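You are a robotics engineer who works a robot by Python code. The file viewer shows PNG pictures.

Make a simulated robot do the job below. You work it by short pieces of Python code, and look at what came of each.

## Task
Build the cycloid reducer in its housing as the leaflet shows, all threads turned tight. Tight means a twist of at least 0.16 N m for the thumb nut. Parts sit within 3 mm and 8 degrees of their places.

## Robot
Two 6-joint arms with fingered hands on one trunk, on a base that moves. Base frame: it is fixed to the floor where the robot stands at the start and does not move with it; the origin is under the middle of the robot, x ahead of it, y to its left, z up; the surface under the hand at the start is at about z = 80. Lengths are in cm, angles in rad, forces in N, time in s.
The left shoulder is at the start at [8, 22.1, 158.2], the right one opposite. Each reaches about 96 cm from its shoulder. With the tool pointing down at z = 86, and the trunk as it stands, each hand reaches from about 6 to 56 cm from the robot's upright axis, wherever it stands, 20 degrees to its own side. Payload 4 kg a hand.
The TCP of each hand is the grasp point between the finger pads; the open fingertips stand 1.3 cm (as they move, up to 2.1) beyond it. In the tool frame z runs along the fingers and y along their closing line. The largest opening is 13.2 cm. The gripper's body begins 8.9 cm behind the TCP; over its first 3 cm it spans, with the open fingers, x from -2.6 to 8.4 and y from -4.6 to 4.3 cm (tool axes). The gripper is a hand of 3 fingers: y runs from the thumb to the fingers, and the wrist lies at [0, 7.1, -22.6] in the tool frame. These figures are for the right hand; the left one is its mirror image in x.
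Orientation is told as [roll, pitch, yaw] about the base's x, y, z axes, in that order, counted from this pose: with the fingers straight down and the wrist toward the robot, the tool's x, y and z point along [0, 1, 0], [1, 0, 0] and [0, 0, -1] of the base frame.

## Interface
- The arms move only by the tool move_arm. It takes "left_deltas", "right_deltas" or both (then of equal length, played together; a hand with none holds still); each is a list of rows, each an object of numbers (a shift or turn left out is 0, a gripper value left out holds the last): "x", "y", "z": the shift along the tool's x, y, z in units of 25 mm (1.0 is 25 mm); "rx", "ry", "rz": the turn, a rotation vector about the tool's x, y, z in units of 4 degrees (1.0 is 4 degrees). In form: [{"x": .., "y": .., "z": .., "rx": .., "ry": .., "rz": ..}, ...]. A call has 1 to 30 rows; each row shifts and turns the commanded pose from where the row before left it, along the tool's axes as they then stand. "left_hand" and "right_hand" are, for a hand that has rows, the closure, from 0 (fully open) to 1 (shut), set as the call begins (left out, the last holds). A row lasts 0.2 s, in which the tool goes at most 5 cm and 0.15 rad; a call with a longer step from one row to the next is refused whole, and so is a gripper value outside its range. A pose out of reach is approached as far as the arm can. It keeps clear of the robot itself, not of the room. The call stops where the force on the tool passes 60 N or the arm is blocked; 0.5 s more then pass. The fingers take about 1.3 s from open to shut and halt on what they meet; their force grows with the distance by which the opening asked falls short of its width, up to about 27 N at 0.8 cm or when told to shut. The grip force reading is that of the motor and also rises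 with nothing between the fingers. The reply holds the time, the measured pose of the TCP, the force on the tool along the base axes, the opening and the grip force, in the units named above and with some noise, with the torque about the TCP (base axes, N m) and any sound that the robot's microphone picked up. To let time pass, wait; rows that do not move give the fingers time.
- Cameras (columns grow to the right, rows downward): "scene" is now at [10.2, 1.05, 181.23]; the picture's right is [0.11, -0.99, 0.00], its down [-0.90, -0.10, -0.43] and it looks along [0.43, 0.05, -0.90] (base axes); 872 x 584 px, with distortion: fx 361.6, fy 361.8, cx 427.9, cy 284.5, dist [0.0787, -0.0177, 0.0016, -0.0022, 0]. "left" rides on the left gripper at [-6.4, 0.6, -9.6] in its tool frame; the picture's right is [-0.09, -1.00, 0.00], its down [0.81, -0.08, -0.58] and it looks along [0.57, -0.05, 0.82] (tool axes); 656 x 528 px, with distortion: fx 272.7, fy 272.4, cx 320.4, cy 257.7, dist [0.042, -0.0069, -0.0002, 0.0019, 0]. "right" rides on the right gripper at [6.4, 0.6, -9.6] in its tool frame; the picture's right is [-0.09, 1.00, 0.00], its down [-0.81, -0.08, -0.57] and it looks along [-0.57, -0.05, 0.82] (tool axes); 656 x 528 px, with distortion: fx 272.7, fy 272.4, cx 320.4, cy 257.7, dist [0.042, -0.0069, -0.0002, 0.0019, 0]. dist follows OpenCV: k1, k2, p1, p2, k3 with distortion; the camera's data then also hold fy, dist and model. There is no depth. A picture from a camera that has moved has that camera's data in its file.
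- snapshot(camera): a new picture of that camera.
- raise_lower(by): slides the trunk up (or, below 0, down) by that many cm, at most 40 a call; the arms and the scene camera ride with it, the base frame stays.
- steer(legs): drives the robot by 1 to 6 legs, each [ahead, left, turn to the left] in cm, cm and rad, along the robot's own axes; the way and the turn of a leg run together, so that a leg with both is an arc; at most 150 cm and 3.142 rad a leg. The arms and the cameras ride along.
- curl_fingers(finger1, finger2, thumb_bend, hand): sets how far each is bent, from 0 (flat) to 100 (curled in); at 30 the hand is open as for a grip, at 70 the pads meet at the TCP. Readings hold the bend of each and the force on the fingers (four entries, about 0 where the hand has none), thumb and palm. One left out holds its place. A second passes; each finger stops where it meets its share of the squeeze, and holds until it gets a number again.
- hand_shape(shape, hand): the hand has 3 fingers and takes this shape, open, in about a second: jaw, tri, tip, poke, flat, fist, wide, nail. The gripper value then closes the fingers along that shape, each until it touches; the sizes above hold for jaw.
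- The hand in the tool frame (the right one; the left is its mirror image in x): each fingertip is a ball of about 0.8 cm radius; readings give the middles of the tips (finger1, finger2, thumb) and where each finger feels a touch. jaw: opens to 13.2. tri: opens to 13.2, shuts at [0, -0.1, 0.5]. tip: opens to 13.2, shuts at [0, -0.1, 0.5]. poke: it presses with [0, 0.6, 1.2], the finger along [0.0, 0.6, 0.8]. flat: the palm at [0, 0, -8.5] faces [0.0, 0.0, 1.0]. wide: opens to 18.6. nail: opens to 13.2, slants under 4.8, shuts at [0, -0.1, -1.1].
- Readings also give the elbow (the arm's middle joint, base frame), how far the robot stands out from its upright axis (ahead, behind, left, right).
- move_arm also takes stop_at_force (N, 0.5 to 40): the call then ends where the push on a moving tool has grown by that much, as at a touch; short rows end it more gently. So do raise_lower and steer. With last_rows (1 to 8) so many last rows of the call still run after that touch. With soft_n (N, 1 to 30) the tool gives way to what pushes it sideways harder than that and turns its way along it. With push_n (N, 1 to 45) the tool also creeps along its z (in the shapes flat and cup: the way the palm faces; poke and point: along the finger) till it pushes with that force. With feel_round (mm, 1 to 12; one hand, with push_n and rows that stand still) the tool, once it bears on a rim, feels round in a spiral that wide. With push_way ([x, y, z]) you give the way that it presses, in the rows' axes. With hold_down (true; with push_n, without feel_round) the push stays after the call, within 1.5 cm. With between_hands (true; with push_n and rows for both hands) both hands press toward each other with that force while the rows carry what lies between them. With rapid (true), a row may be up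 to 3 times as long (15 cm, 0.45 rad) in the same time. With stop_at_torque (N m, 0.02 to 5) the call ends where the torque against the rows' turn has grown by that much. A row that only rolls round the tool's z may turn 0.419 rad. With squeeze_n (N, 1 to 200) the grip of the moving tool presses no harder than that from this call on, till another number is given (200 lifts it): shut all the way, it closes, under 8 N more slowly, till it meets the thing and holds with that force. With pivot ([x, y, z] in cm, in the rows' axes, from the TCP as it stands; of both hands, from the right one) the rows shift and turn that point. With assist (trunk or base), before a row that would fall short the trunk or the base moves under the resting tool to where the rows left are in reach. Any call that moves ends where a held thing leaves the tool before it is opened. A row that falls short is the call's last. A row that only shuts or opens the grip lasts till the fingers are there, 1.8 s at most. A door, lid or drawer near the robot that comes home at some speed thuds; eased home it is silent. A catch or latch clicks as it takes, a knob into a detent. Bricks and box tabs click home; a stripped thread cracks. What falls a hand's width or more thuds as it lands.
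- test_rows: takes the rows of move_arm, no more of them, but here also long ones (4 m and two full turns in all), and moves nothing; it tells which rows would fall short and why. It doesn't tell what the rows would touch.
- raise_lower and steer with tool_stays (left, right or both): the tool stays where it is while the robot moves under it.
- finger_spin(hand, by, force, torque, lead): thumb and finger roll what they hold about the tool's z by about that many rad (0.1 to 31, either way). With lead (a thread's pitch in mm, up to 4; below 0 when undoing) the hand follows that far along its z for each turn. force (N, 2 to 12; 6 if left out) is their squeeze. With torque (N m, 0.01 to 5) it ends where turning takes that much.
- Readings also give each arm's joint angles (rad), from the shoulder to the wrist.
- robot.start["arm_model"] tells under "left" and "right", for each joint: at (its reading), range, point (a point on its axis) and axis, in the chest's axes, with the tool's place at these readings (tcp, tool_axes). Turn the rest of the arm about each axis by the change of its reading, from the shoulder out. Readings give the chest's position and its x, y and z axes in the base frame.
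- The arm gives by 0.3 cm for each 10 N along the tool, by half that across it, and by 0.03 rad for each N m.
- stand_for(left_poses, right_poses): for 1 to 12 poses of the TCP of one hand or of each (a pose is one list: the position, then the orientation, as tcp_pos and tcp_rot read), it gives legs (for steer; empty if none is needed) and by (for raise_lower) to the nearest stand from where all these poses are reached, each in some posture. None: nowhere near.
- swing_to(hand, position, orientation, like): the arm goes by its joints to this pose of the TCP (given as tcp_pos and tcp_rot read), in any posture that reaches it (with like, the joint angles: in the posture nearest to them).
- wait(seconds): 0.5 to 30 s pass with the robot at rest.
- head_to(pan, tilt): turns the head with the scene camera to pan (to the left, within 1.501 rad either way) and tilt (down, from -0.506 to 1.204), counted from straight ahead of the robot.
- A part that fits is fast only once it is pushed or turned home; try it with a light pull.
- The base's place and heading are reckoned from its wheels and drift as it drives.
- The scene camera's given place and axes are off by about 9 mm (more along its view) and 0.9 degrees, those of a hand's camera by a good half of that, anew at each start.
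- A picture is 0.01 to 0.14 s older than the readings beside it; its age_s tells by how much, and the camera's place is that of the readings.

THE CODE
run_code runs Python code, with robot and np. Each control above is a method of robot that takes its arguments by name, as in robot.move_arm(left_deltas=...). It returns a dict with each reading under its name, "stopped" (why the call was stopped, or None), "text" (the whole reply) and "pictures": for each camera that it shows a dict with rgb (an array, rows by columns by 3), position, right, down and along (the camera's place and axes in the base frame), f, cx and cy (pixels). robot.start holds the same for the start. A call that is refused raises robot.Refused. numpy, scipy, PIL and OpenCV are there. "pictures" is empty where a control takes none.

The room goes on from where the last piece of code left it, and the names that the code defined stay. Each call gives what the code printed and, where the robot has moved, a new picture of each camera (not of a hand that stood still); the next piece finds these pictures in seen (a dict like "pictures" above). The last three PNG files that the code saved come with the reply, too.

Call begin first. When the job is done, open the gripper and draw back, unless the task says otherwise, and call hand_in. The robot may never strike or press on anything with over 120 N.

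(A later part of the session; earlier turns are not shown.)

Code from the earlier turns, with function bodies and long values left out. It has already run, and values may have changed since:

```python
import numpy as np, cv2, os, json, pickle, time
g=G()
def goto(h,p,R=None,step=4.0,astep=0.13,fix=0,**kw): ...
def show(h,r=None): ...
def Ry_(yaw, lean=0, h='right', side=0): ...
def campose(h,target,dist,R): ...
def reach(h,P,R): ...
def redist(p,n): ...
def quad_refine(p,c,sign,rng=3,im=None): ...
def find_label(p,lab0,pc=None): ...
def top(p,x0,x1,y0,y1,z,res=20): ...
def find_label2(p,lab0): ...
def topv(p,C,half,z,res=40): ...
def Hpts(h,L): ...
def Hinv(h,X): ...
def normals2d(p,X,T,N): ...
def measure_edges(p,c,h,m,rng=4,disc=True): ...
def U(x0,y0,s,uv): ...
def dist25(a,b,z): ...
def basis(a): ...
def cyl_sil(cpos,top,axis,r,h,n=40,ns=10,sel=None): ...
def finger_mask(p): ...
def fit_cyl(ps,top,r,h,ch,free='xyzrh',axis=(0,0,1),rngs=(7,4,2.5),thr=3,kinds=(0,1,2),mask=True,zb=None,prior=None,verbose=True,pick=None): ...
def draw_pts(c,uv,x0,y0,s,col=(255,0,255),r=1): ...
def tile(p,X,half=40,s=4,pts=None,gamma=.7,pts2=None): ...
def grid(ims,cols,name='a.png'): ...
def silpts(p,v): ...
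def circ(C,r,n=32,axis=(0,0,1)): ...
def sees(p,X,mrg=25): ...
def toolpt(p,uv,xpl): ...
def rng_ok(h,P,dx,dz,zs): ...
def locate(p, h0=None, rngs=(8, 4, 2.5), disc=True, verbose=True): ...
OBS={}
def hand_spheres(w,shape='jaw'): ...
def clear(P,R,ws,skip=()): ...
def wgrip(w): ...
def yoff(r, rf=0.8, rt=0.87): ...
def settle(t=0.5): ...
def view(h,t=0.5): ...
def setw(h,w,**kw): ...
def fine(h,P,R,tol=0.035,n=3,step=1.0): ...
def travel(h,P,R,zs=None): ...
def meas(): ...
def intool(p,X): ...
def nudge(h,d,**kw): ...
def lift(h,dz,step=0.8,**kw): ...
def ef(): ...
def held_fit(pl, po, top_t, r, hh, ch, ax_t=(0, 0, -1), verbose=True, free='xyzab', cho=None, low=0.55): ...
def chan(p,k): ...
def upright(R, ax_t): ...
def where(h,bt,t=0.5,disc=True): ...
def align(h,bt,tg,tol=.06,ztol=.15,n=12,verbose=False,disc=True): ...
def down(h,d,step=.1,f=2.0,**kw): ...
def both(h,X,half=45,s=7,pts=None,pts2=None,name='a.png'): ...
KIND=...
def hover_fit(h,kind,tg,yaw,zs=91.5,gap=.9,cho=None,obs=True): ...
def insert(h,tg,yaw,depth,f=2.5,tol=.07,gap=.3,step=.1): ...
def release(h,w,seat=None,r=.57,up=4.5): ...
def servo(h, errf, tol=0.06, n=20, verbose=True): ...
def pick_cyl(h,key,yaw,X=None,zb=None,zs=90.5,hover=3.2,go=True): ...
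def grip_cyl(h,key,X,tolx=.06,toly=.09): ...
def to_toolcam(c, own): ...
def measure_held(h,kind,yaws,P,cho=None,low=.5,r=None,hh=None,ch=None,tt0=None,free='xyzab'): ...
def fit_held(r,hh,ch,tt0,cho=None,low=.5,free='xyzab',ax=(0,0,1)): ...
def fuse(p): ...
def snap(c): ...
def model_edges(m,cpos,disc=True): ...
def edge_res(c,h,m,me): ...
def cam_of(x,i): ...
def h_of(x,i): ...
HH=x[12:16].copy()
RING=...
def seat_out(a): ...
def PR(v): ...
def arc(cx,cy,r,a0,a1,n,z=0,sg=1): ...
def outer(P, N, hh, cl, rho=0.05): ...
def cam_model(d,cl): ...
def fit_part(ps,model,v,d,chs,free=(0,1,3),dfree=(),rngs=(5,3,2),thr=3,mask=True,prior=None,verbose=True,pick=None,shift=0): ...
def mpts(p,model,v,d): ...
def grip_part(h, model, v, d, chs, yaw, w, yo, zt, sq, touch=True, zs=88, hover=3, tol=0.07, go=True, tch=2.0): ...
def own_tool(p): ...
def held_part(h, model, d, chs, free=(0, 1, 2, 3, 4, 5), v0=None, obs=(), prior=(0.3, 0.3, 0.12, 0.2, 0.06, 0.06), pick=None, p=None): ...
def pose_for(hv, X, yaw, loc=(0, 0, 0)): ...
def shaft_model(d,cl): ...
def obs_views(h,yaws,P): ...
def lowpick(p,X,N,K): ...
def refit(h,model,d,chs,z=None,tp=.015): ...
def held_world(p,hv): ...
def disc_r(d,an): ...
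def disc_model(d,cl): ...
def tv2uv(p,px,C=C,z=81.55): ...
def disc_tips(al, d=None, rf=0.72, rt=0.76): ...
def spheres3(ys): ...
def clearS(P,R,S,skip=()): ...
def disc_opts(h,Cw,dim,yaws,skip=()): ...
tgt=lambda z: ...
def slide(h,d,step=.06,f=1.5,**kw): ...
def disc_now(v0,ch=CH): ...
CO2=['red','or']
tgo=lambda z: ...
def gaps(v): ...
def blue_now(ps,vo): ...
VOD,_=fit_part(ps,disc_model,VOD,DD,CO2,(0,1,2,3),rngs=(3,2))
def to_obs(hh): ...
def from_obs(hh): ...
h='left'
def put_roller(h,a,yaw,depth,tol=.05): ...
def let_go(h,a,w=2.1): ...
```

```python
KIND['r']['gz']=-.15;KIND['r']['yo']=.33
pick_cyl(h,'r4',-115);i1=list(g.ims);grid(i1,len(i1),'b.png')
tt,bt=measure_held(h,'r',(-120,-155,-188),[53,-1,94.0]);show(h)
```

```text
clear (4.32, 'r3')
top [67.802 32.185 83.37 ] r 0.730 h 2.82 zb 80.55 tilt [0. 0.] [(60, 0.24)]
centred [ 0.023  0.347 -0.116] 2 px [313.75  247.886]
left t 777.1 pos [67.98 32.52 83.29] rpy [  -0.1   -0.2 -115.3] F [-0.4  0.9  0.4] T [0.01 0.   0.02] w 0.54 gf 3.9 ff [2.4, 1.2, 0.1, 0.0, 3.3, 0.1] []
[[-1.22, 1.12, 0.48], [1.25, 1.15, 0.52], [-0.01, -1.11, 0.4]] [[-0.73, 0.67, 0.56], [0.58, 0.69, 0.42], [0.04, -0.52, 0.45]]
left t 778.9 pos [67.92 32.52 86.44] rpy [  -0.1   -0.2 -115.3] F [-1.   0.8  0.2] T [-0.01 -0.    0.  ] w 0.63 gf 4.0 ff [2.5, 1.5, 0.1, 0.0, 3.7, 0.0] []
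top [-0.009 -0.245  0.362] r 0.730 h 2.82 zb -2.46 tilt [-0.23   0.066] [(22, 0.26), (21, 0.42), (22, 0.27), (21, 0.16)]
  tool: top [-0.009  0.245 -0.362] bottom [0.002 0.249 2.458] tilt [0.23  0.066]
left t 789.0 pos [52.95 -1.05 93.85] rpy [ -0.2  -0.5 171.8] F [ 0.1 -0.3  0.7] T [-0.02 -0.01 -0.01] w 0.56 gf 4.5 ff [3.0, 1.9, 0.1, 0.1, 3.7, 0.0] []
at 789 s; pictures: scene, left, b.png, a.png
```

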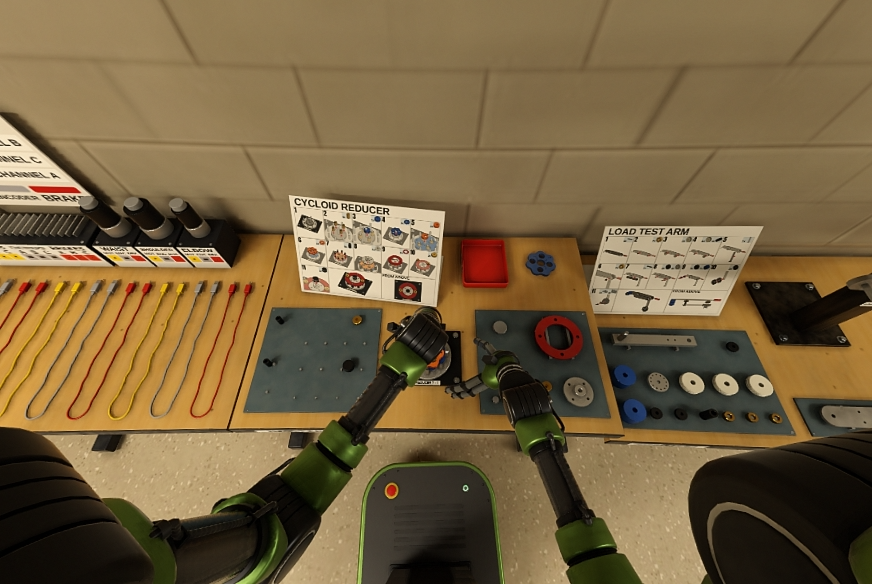

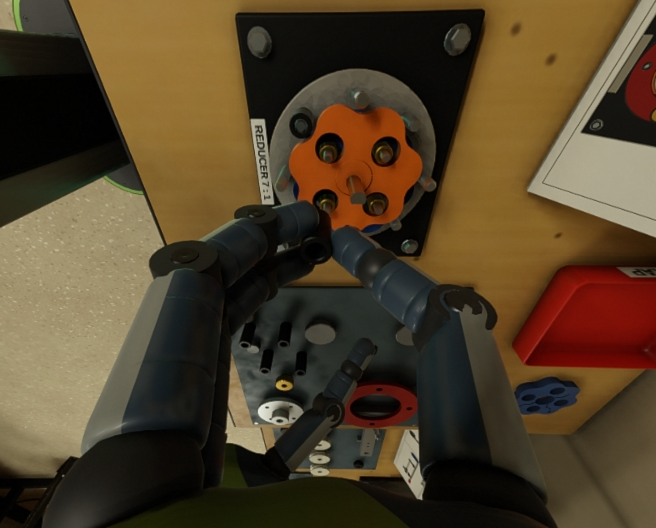

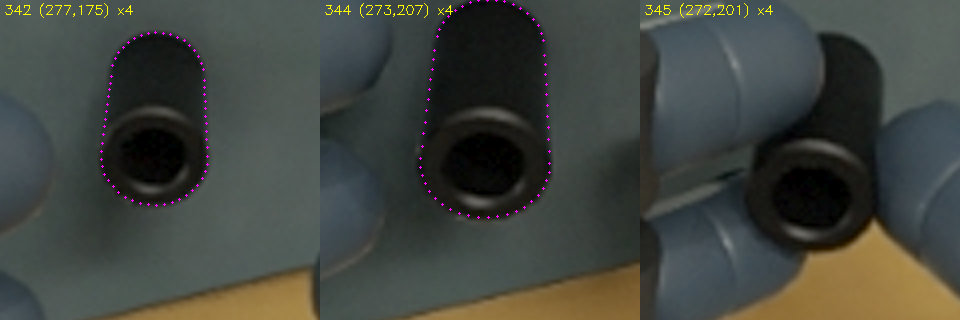

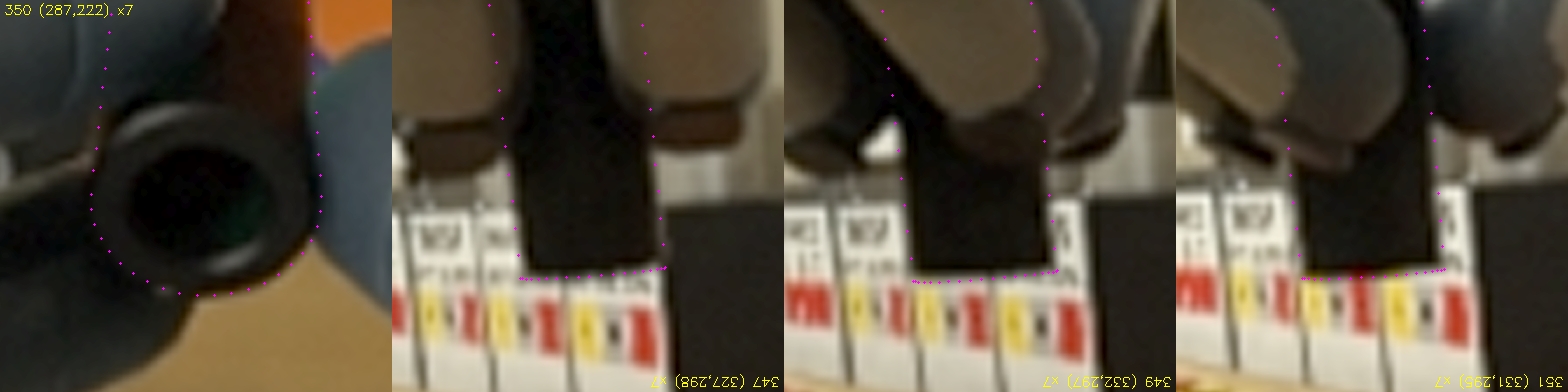

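```python
d=put_roller(h,180,-95,1.8)
if d>1.4: let_go(h,180)
```

```text
aligned [0.025 0.023 0.028] edges 89 rms 0.14
at [-0.016  0.041 -1.881] F [ 0.533 -0.354  0.4  ] [ 0.316 -0.004 -0.9  ]
depth 1.88 side [0.015 0.032] F [ 0.221 -0.034  0.4  ]
left t 805.0 pos [50.25 -0.78 86.44] rpy [ -0.3   0.3 -95. ] F [-0.1  0.1  0. ] T [0.04 0.02 0.01] w 2.0 gf 0.0 ff [0.0, 0.0, 0.0, 0.0, 0.0, 0.1] []
at 807 s; pictures: scene, left, a.png
```

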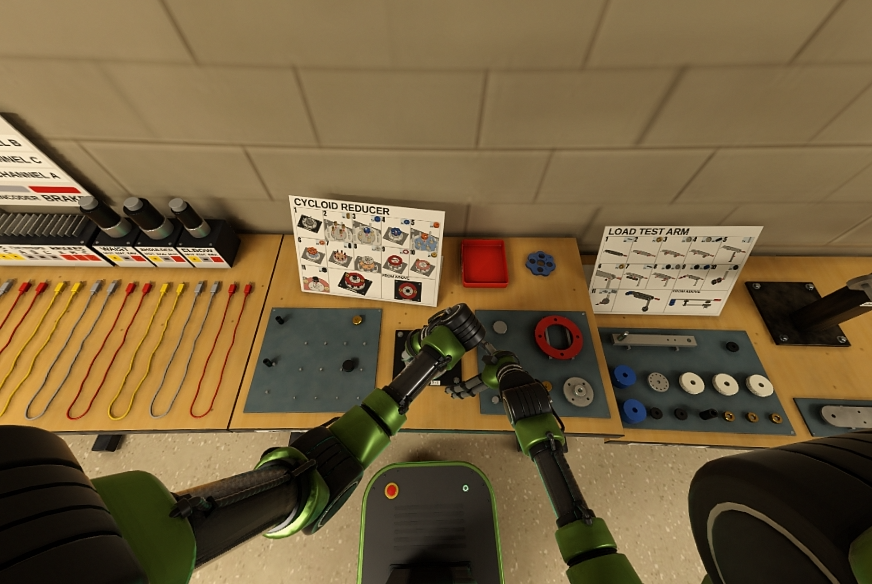

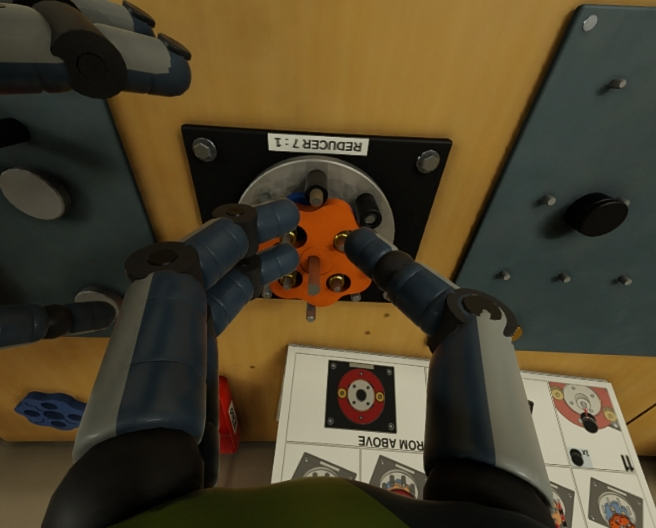

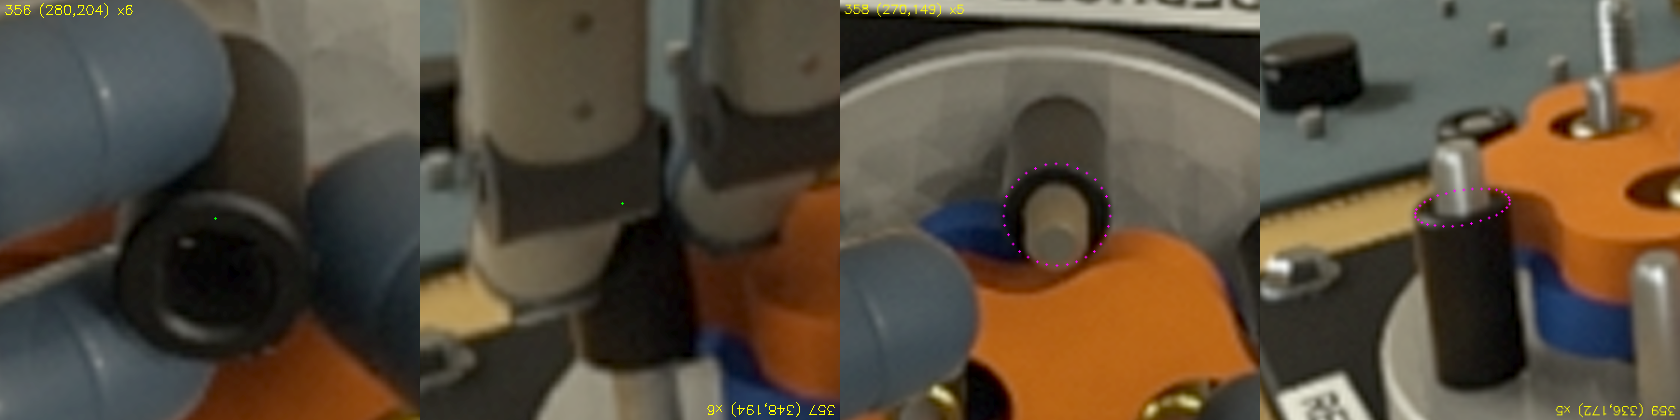

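```python
pick_cyl(h,'r3',-120);i1=list(g.ims);grid(i1,len(i1),'b.png')
tt,bt=measure_held(h,'r',(-120,-155,-188),[53,-1,94.0]);show(h)
```

```text
clear (8.93, 'r2')
top [67.517 41.122 83.37 ] r 0.730 h 2.82 zb 80.55 tilt [0. 0.] [(60, 0.28)]
centred [-0.048  0.311 -0.137] 5 px [314.661 246.893]
left t 820.6 pos [67.74 41.38 83.24] rpy [   0.1   -0.1 -120. ] F [ 0.9 -0.9  1.4] T [-0.   -0.03 -0.02] w 0.56 gf 3.1 ff [2.5, 1.2, 0.0, 0.0, 3.3, 0.1] []
[[-1.18, 1.09, 0.61], [1.15, 0.88, 0.48], [-0.04, -1.27, 0.38]] [[-0.73, 0.61, 0.62], [0.53, 0.66, 0.49], [-0.05, -0.6, 0.39]]
left t 822.5 pos [67.81 41.37 86.41] rpy [   0.1   -0.1 -120. ] F [-0.5  0.4 -0.4] T [ 0.01  0.   -0.02] w 0.54 gf 3.9 ff [2.8, 1.4, 0.1, 0.1, 3.7, 0.0] []
top [-0.045 -0.208  0.372] r 0.730 h 2.82 zb -2.45 tilt [-0.332 -2.144] [(21, 0.07), (22, 0.28), (22, 0.2), (21, 0.13)]
  tool: top [-0.045  0.208 -0.372] bottom [-0.029  0.103  2.446] tilt [ 0.332 -2.143]
left t 832.9 pos [52.99 -1.07 94.2 ] rpy [  0.1   0.1 171.8] F [-0.2 -0.5 -0.6] T [-0.01  0.02  0.02] w 0.5 gf 4.1 ff [3.0, 1.7, 0.0, 0.0, 3.4, 0.0] []
at 833 s; pictures: scene, left, b.png, a.png
```

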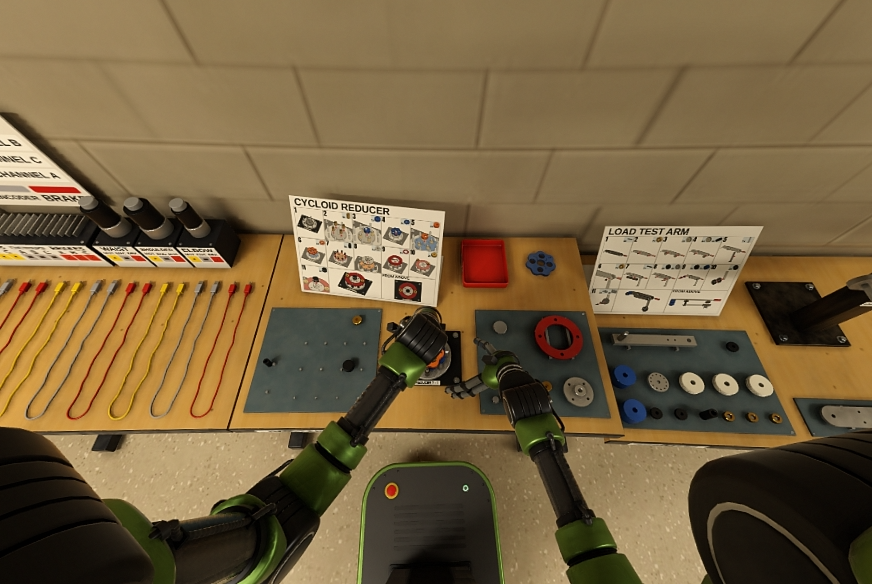

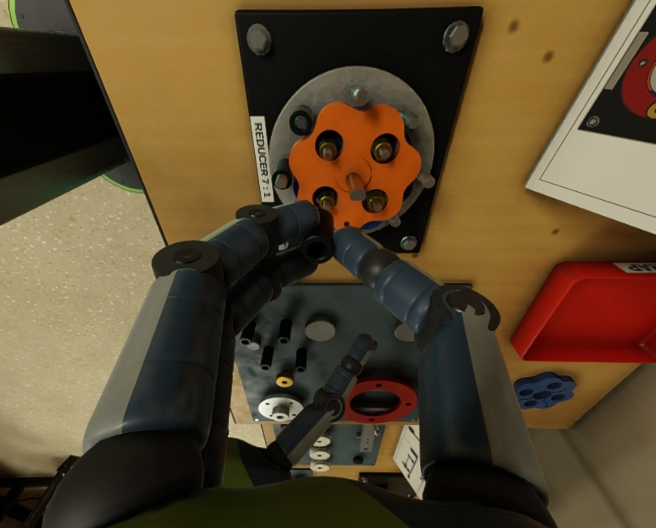

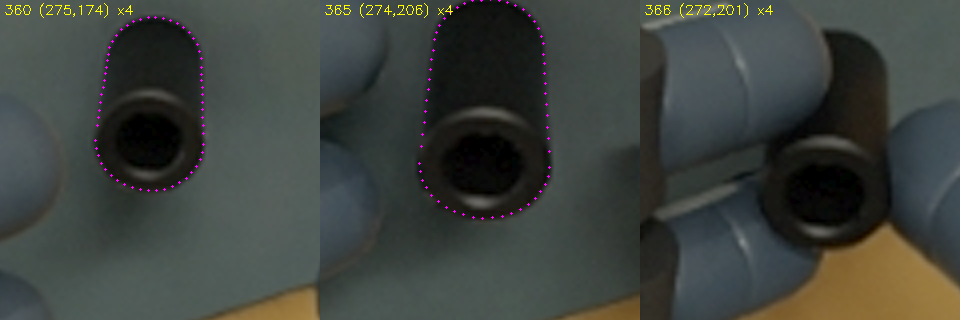

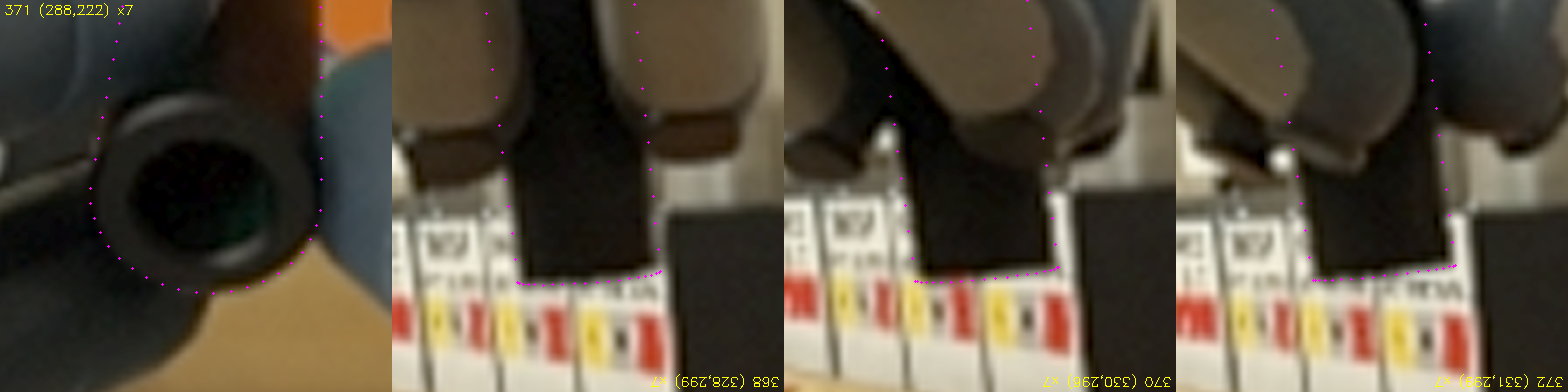

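```python
d=put_roller(h,90,-176,2.25)
if d>1.9: let_go(h,90)
```

```text
aligned [-0.012  0.045  0.02 ] edges 89 rms 0.13
at [-0.144  0.017 -2.274] F [ 2.149 -0.152  0.5  ] [ 2.4   -0.281 -0.2  ]
depth 2.29 side [-0.005 -0.063] F [1.52  0.172 0.7  ]
left t 847.1 pos [55.43  3.78 86.46] rpy [  -0.7   -2.1 -176.2] F [ 0.5 -1.3  0.4] T [ 0.04  0.02 -0.02] w 2.03 gf 0.1 ff [0.0, 0.0, 0.0, 0.0, 0.1, 0.0] []
at 849 s; pictures: scene, left, a.png
```

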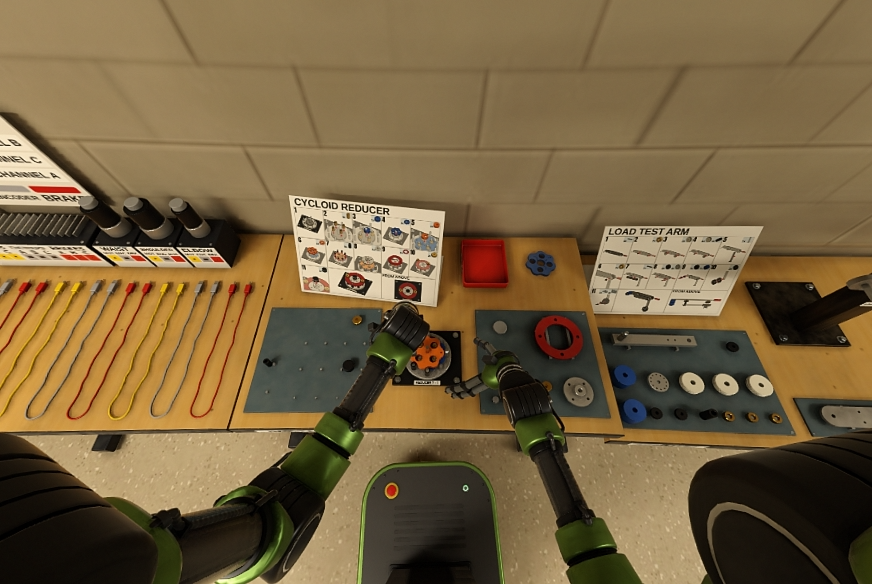

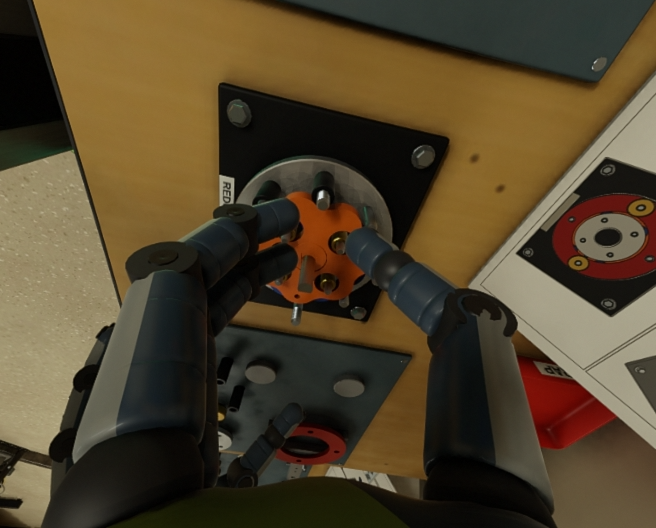

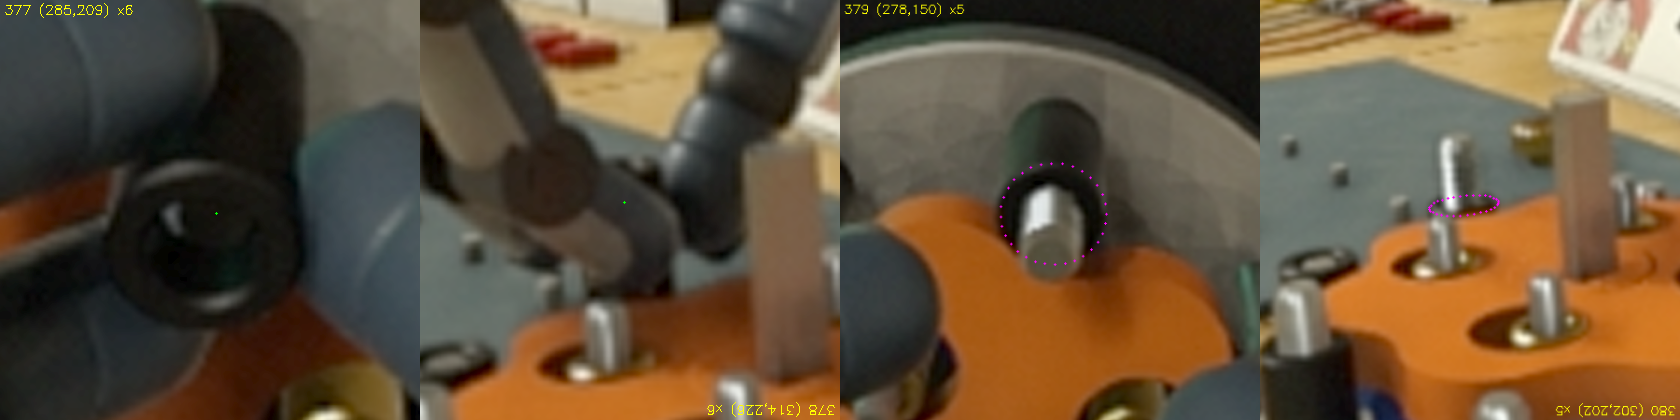

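```python
to_obs('left');from_obs('right');h='right'
pick_cyl(h,'r8',108);i1=list(g.ims);grid(i1,len(i1),'b.png')
tt,bt=measure_held(h,'r',(120,155,188),[53,-1.7,94.0]);show(h)
```

```text
clear (1.23, 'ped3')
top [ 47.477 -21.15   83.37 ] r 0.730 h 2.82 zb 80.55 tilt [0. 0.] [(60, 0.26)]
centred [-0.057  0.334 -0.151] 1 px [329.819 256.504]
right t 865.7 pos [ 47.5  -21.52  83.19] rpy [ -0.1  -0.1 107.8] F [0.5 0.5 0.1] T [-0.02  0.02  0.  ] w 0.45 gf 3.8 ff [2.3, 2.5, 0.0, 0.0, 4.8, 0.0] []
[[1.2, 1.1, 0.55], [-1.24, 1.01, 0.6], [-0.03, -1.24, 0.41]] [[0.63, 0.59, 0.47], [-0.58, 0.65, 0.5], [0.0, -0.52, 0.36]]
right t 867.5 pos [ 47.57 -21.58  86.47] rpy [ -0.1  -0.1 107.8] F [-0.5  0.6 -0.5] T [ 0.01 -0.01  0.02] w 0.45 gf 4.1 ff [2.2, 2.6, 0.0, 0.1, 4.7, 0.0] []
top [-0.094 -0.218  0.281] r 0.730 h 2.82 zb -2.54 tilt [-2.564 -0.4  ] [(21, 0.2), (21, 0.09), (21, 0.29), (21, 0.3)]
  tool: top [-0.094  0.218 -0.281] bottom [0.032 0.199 2.536] tilt [ 2.562 -0.4  ]
right t 876.1 pos [53.02 -1.74 94.11] rpy [   0.1   -0.3 -171.8] F [-0.2  0.   0.6] T [0.   0.   0.01] w 0.45 gf 4.2 ff [2.3, 3.1, 0.0, 0.0, 4.3, 0.0] []
at 876 s; pictures: scene, right, left, b.png, a.png
```

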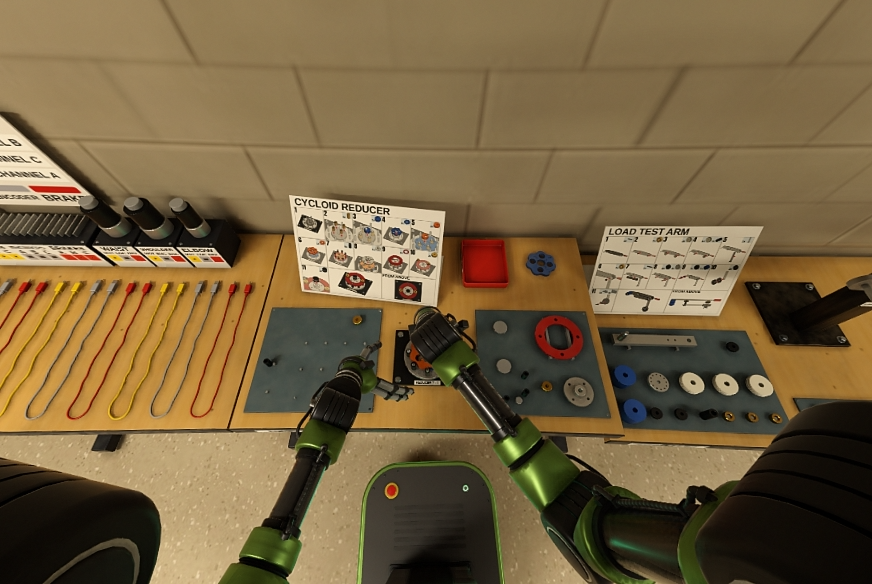

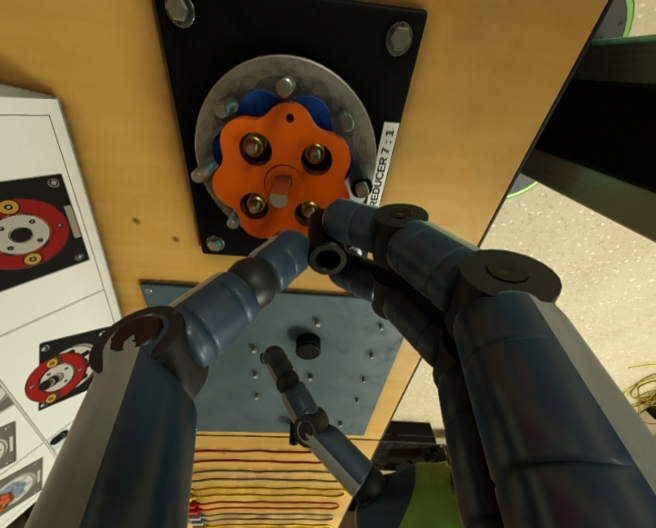

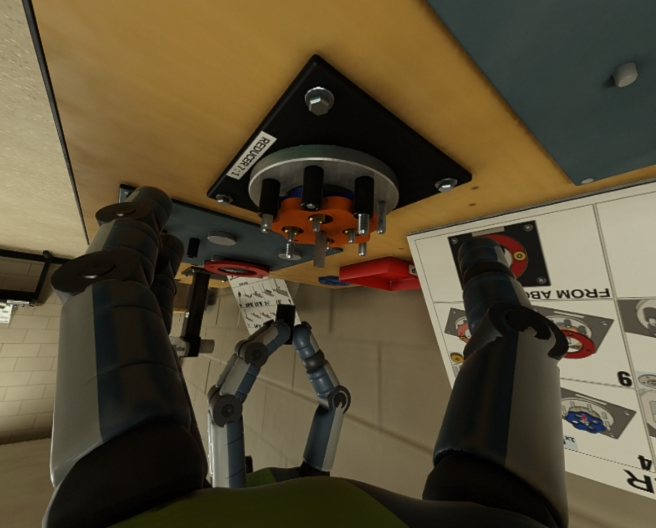

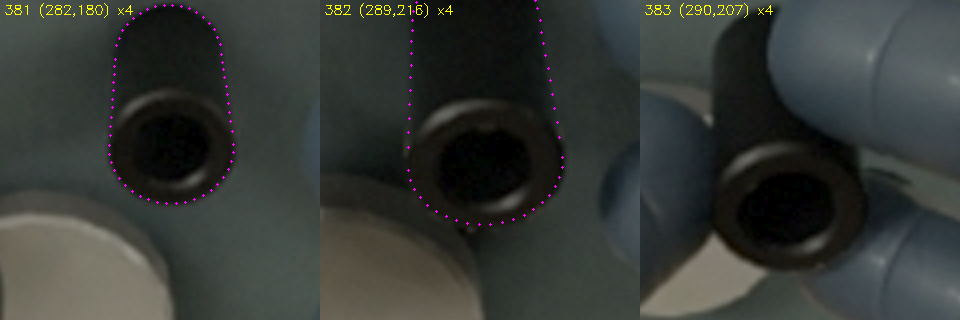

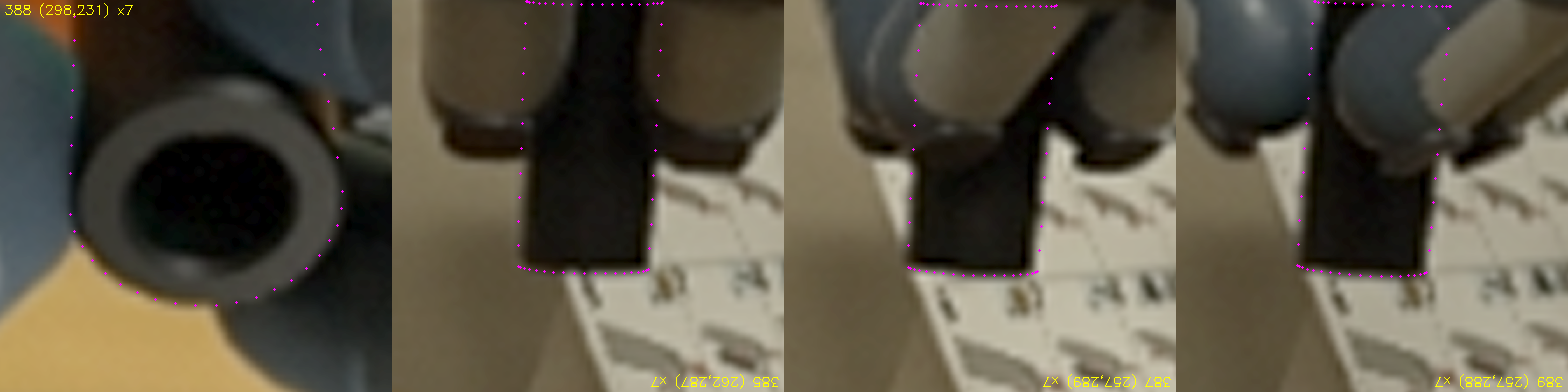

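```python
d=put_roller(h,225,132,.88)
if d>.65: let_go(h,225)
```

```text
aligned [ 0.013 -0.024 -0.035] edges 79 rms 0.09
at [-0.025  0.098 -0.898] F [-0.106 -0.979  0.4  ] [ 0.469 -0.48   0.2  ]
depth 0.90 side [ 0.004 -0.083] F [-0.324 -0.629  0.   ]
right t 888.6 pos [51.54 -4.89 86.57] rpy [ -2.6  -0.6 131.8] F [0.3 0.1 0.2] T [-0.    0.01  0.02] w 2.0 gf 0.0 ff [0.0, 0.0, 0.0, 0.1, 0.1, 0.0] []
at 890 s; pictures: scene, right, a.png
```

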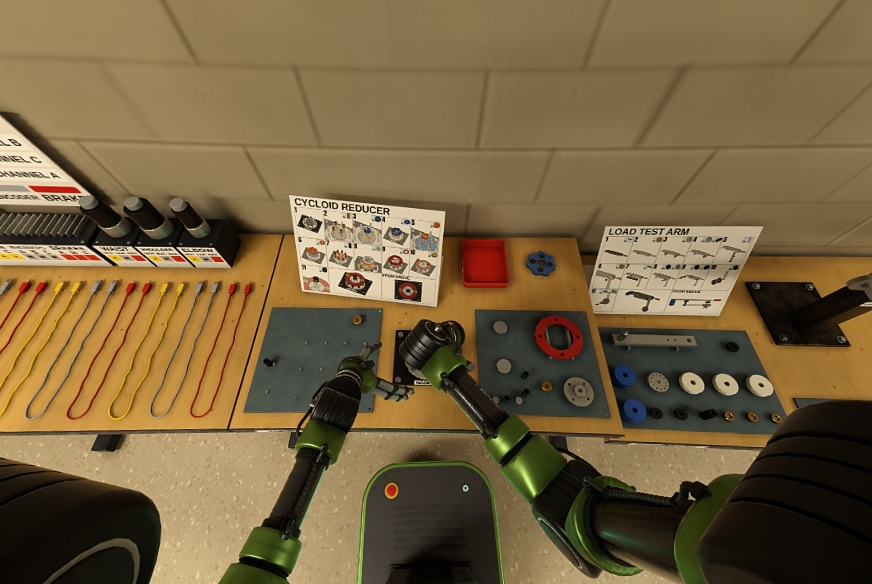

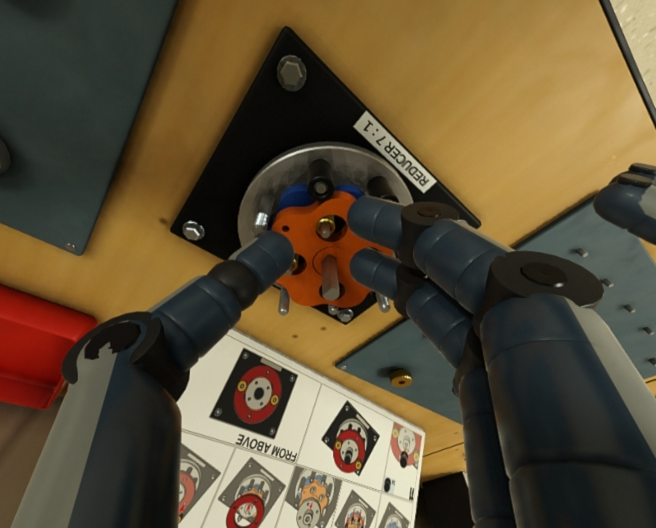

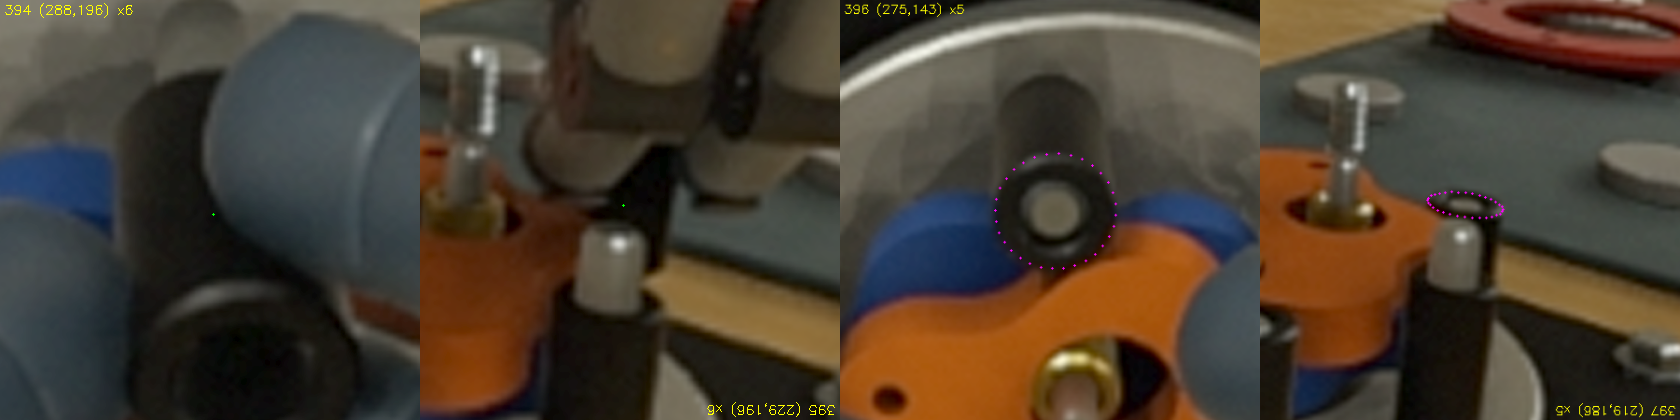

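```python
pick_cyl(h,'r7',105);i1=list(g.ims);grid(i1,len(i1),'b.png')
tt,bt=measure_held(h,'r',(120,155,188),[53,-1.7,94.0]);show(h)
```

```text
clear (1.27, 'ped3')
top [ 49.098 -27.133  83.37 ] r 0.730 h 2.82 zb 80.55 tilt [0. 0.] [(58, 0.55)]
centred [ 0.028  0.333 -0.18 ] 2 px [329.654 255.099]
right t 900.0 pos [ 49.07 -27.44  83.22] rpy [ -0.1   0.1 105.2] F [ 0.2  1.1 -0.3] T [ 0.01 -0.01 -0.01] w 0.48 gf 4.1 ff [3.1, 1.6, 0.1, 0.0, 4.2, 0.0] []
[[1.17, 1.01, 0.63], [-1.21, 0.93, 0.47], [0.08, -1.23, 0.42]] [[0.68, 0.59, 0.54], [-0.52, 0.6, 0.5], [0.07, -0.53, 0.41]]
right t 901.8 pos [ 49.16 -27.48  86.37] rpy [ -0.1   0.1 105.2] F [-0.3 -0.6  1. ] T [-0.01  0.01 -0.02] w 0.48 gf 4.0 ff [3.1, 1.7, 0.0, 0.0, 4.1, 0.0] []
top [ 0.286 -0.316  0.324] r 0.730 h 2.82 zb -2.50 tilt [ 4.422 -4.505] [(21, 0.93), (22, 0.53), (22, 0.41), (21, 0.39)]
  tool: top [ 0.286  0.316 -0.324] bottom [0.07  0.096 2.479] tilt [-4.396 -4.477]
right t 910.2 pos [53.04 -1.72 93.94] rpy [   0.2    0.1 -171.8] F [-0.3 -0.5  0.4] T [0.   0.02 0.01] w 0.45 gf 4.4 ff [3.6, 1.8, 0.0, 0.0, 4.3, 0.1] []
at 910 s; pictures: scene, right, b.png, a.png
```

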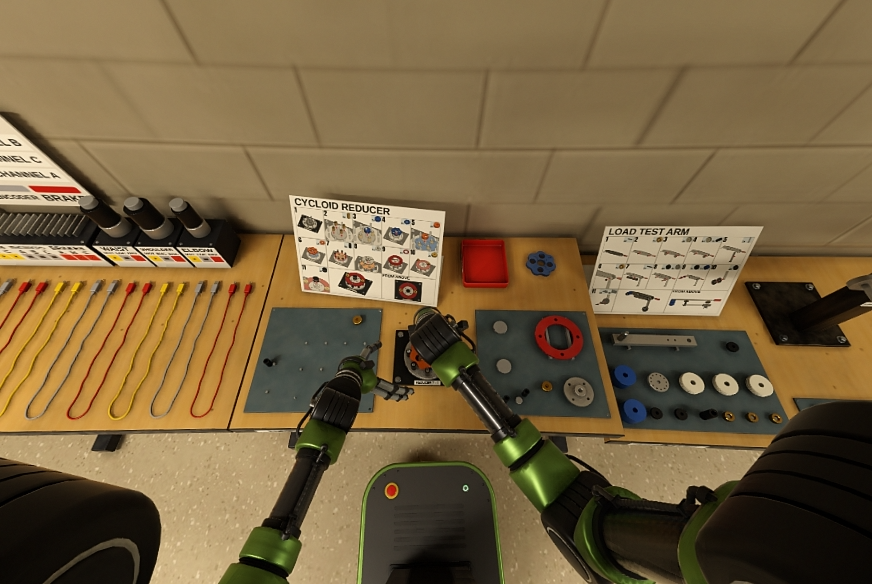

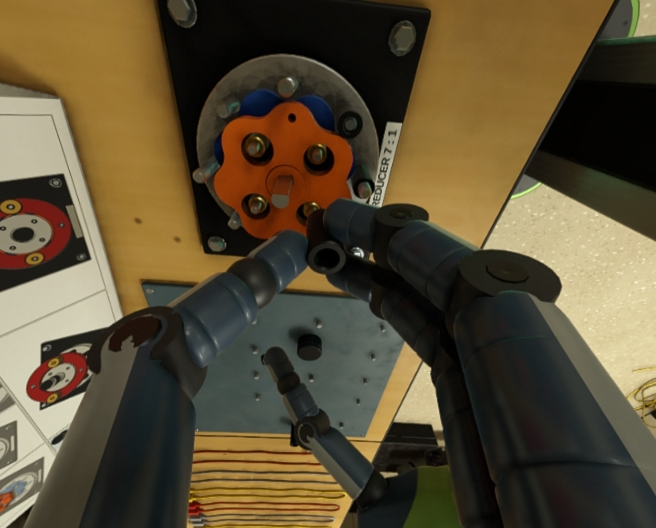

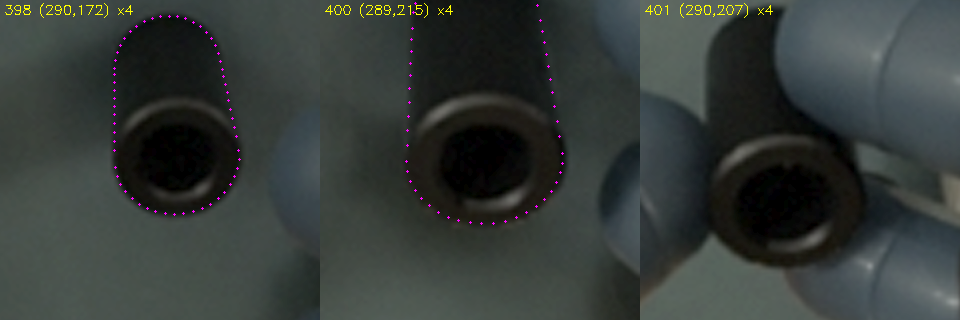

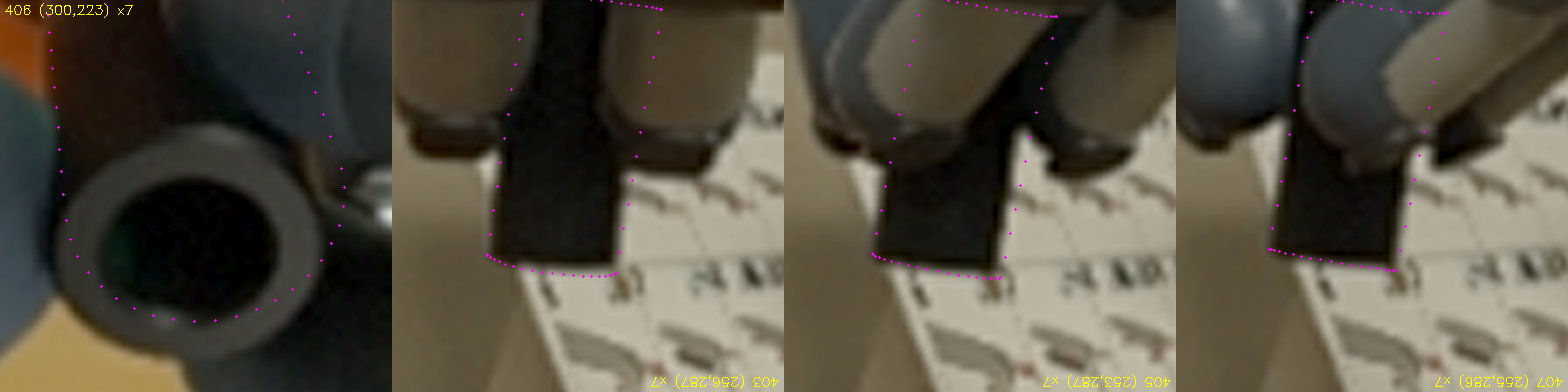

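```python
def fit_roller(tt0=np.array([-.06,.2,-.3]),r=.715):
    a,ps=g.mh
    im=a['rgb'].astype(float)
    # own view: black against anything that has colour or light
    a['ch_blk']=-(np.maximum(im.max(2),70)+1.5*(im.max(2)-im.min(2)))
    return fit_held(r,2.82,'blk',tt0,cho='black')
fit_roller()
```

```text
top [-0.017 -0.175  0.358] r 0.715 h 2.82 zb -2.46 tilt [-1.465 -1.063] [(21, 0.31), (22, 0.4), (21, 0.18), (21, 0.13)]
  tool: top [-0.017  0.175 -0.358] bottom [0.055 0.123 2.461] tilt [ 1.464 -1.062]
at 910 s; pictures: a.png
```

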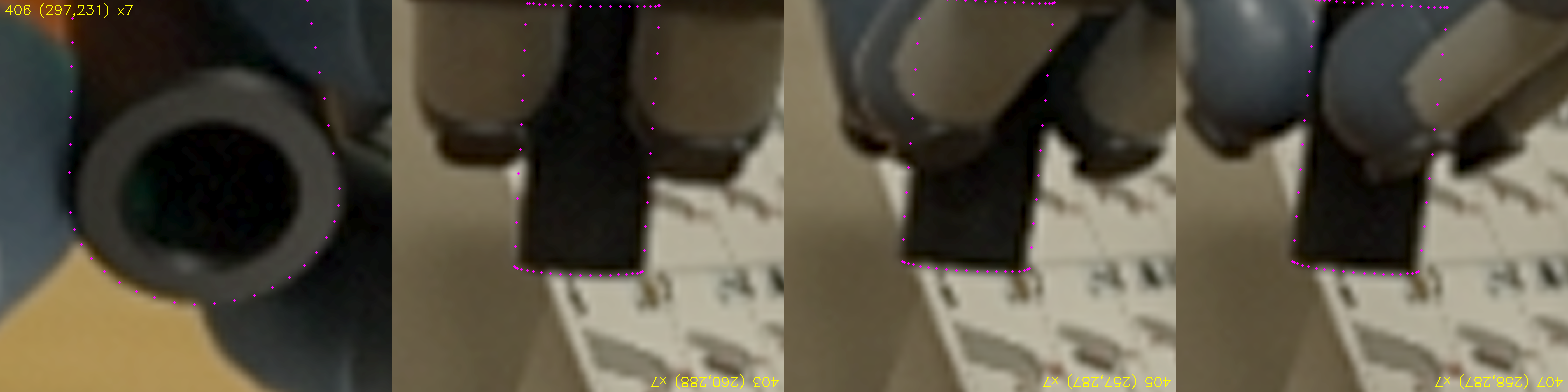

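```python
d=put_roller(h,270,176,2.25)
if d>1.9: let_go(h,270)
```

```text
aligned [ 0.02  -0.003 -0.013] edges 80 rms 0.19
at [-0.035  0.057 -2.324] F [-0.374  0.51   0.7  ] [-0.476 -0.153  0.7  ]
depth 2.33 side [-0.016  0.017] F [0.293 0.724 0.5  ]
right t 924.1 pos [55.18 -6.41 86.45] rpy [ -1.8  -1.4 176.4] F [-0.8 -0.2 -0.3] T [ 0.04 -0.05  0.  ] w 1.93 gf 0.0 ff [0.0, 0.0, 0.1, 0.0, 0.1, 0.0] []
at 926 s; pictures: scene, right, a.png
```

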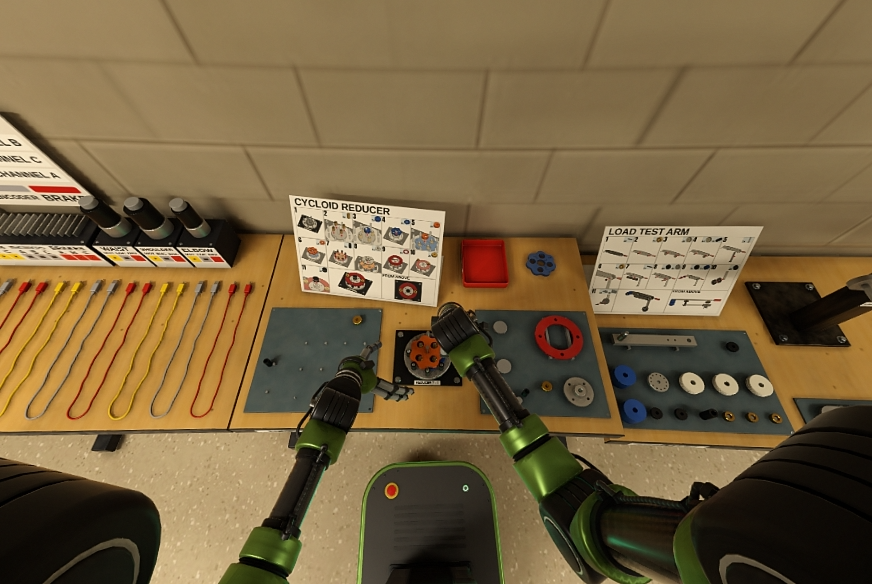

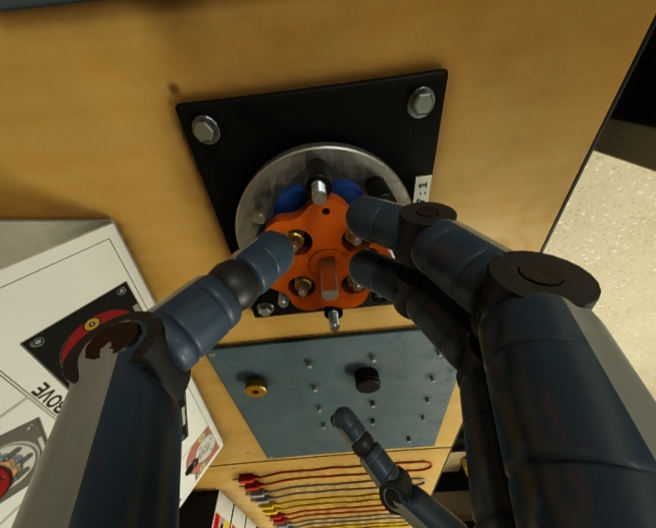

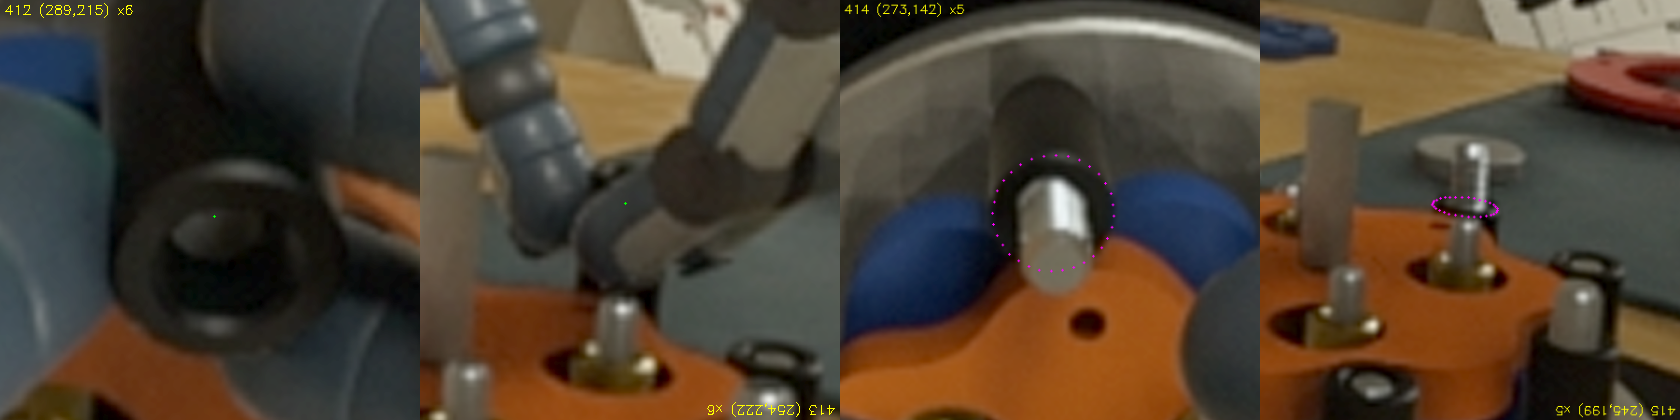

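```python
setw(h,13.2);C=HH[:3]+[0,0,4];ps=[]
for yaw,lean,dist in((180,-20,16),(135,-25,16),(95,-30,16)):
    R=Ry_(yaw,lean,h);P=campose(h,C,dist,R);print(yaw,lean,P,reach(h,P,R),min((P+R@[x,y,0.5])[2] for x in(-2.8,2.8) for y in(-11,11)))
print(VOD,CO2)
```

```text
180 -20 [55.122 -2.7   89.126] 0.6955966914548886 87.69807818527343
135 -25 [54.489 -1.897 89.227] 0.3897032058971479 87.59083784691603
95 -30 [54.711 -1.2   89.296] -1 87.46301223475075
[55.327 -1.06  84.861  4.598 -0.002 -0.004] ['red', 'or']
at 927 s; pictures: scene, right
```

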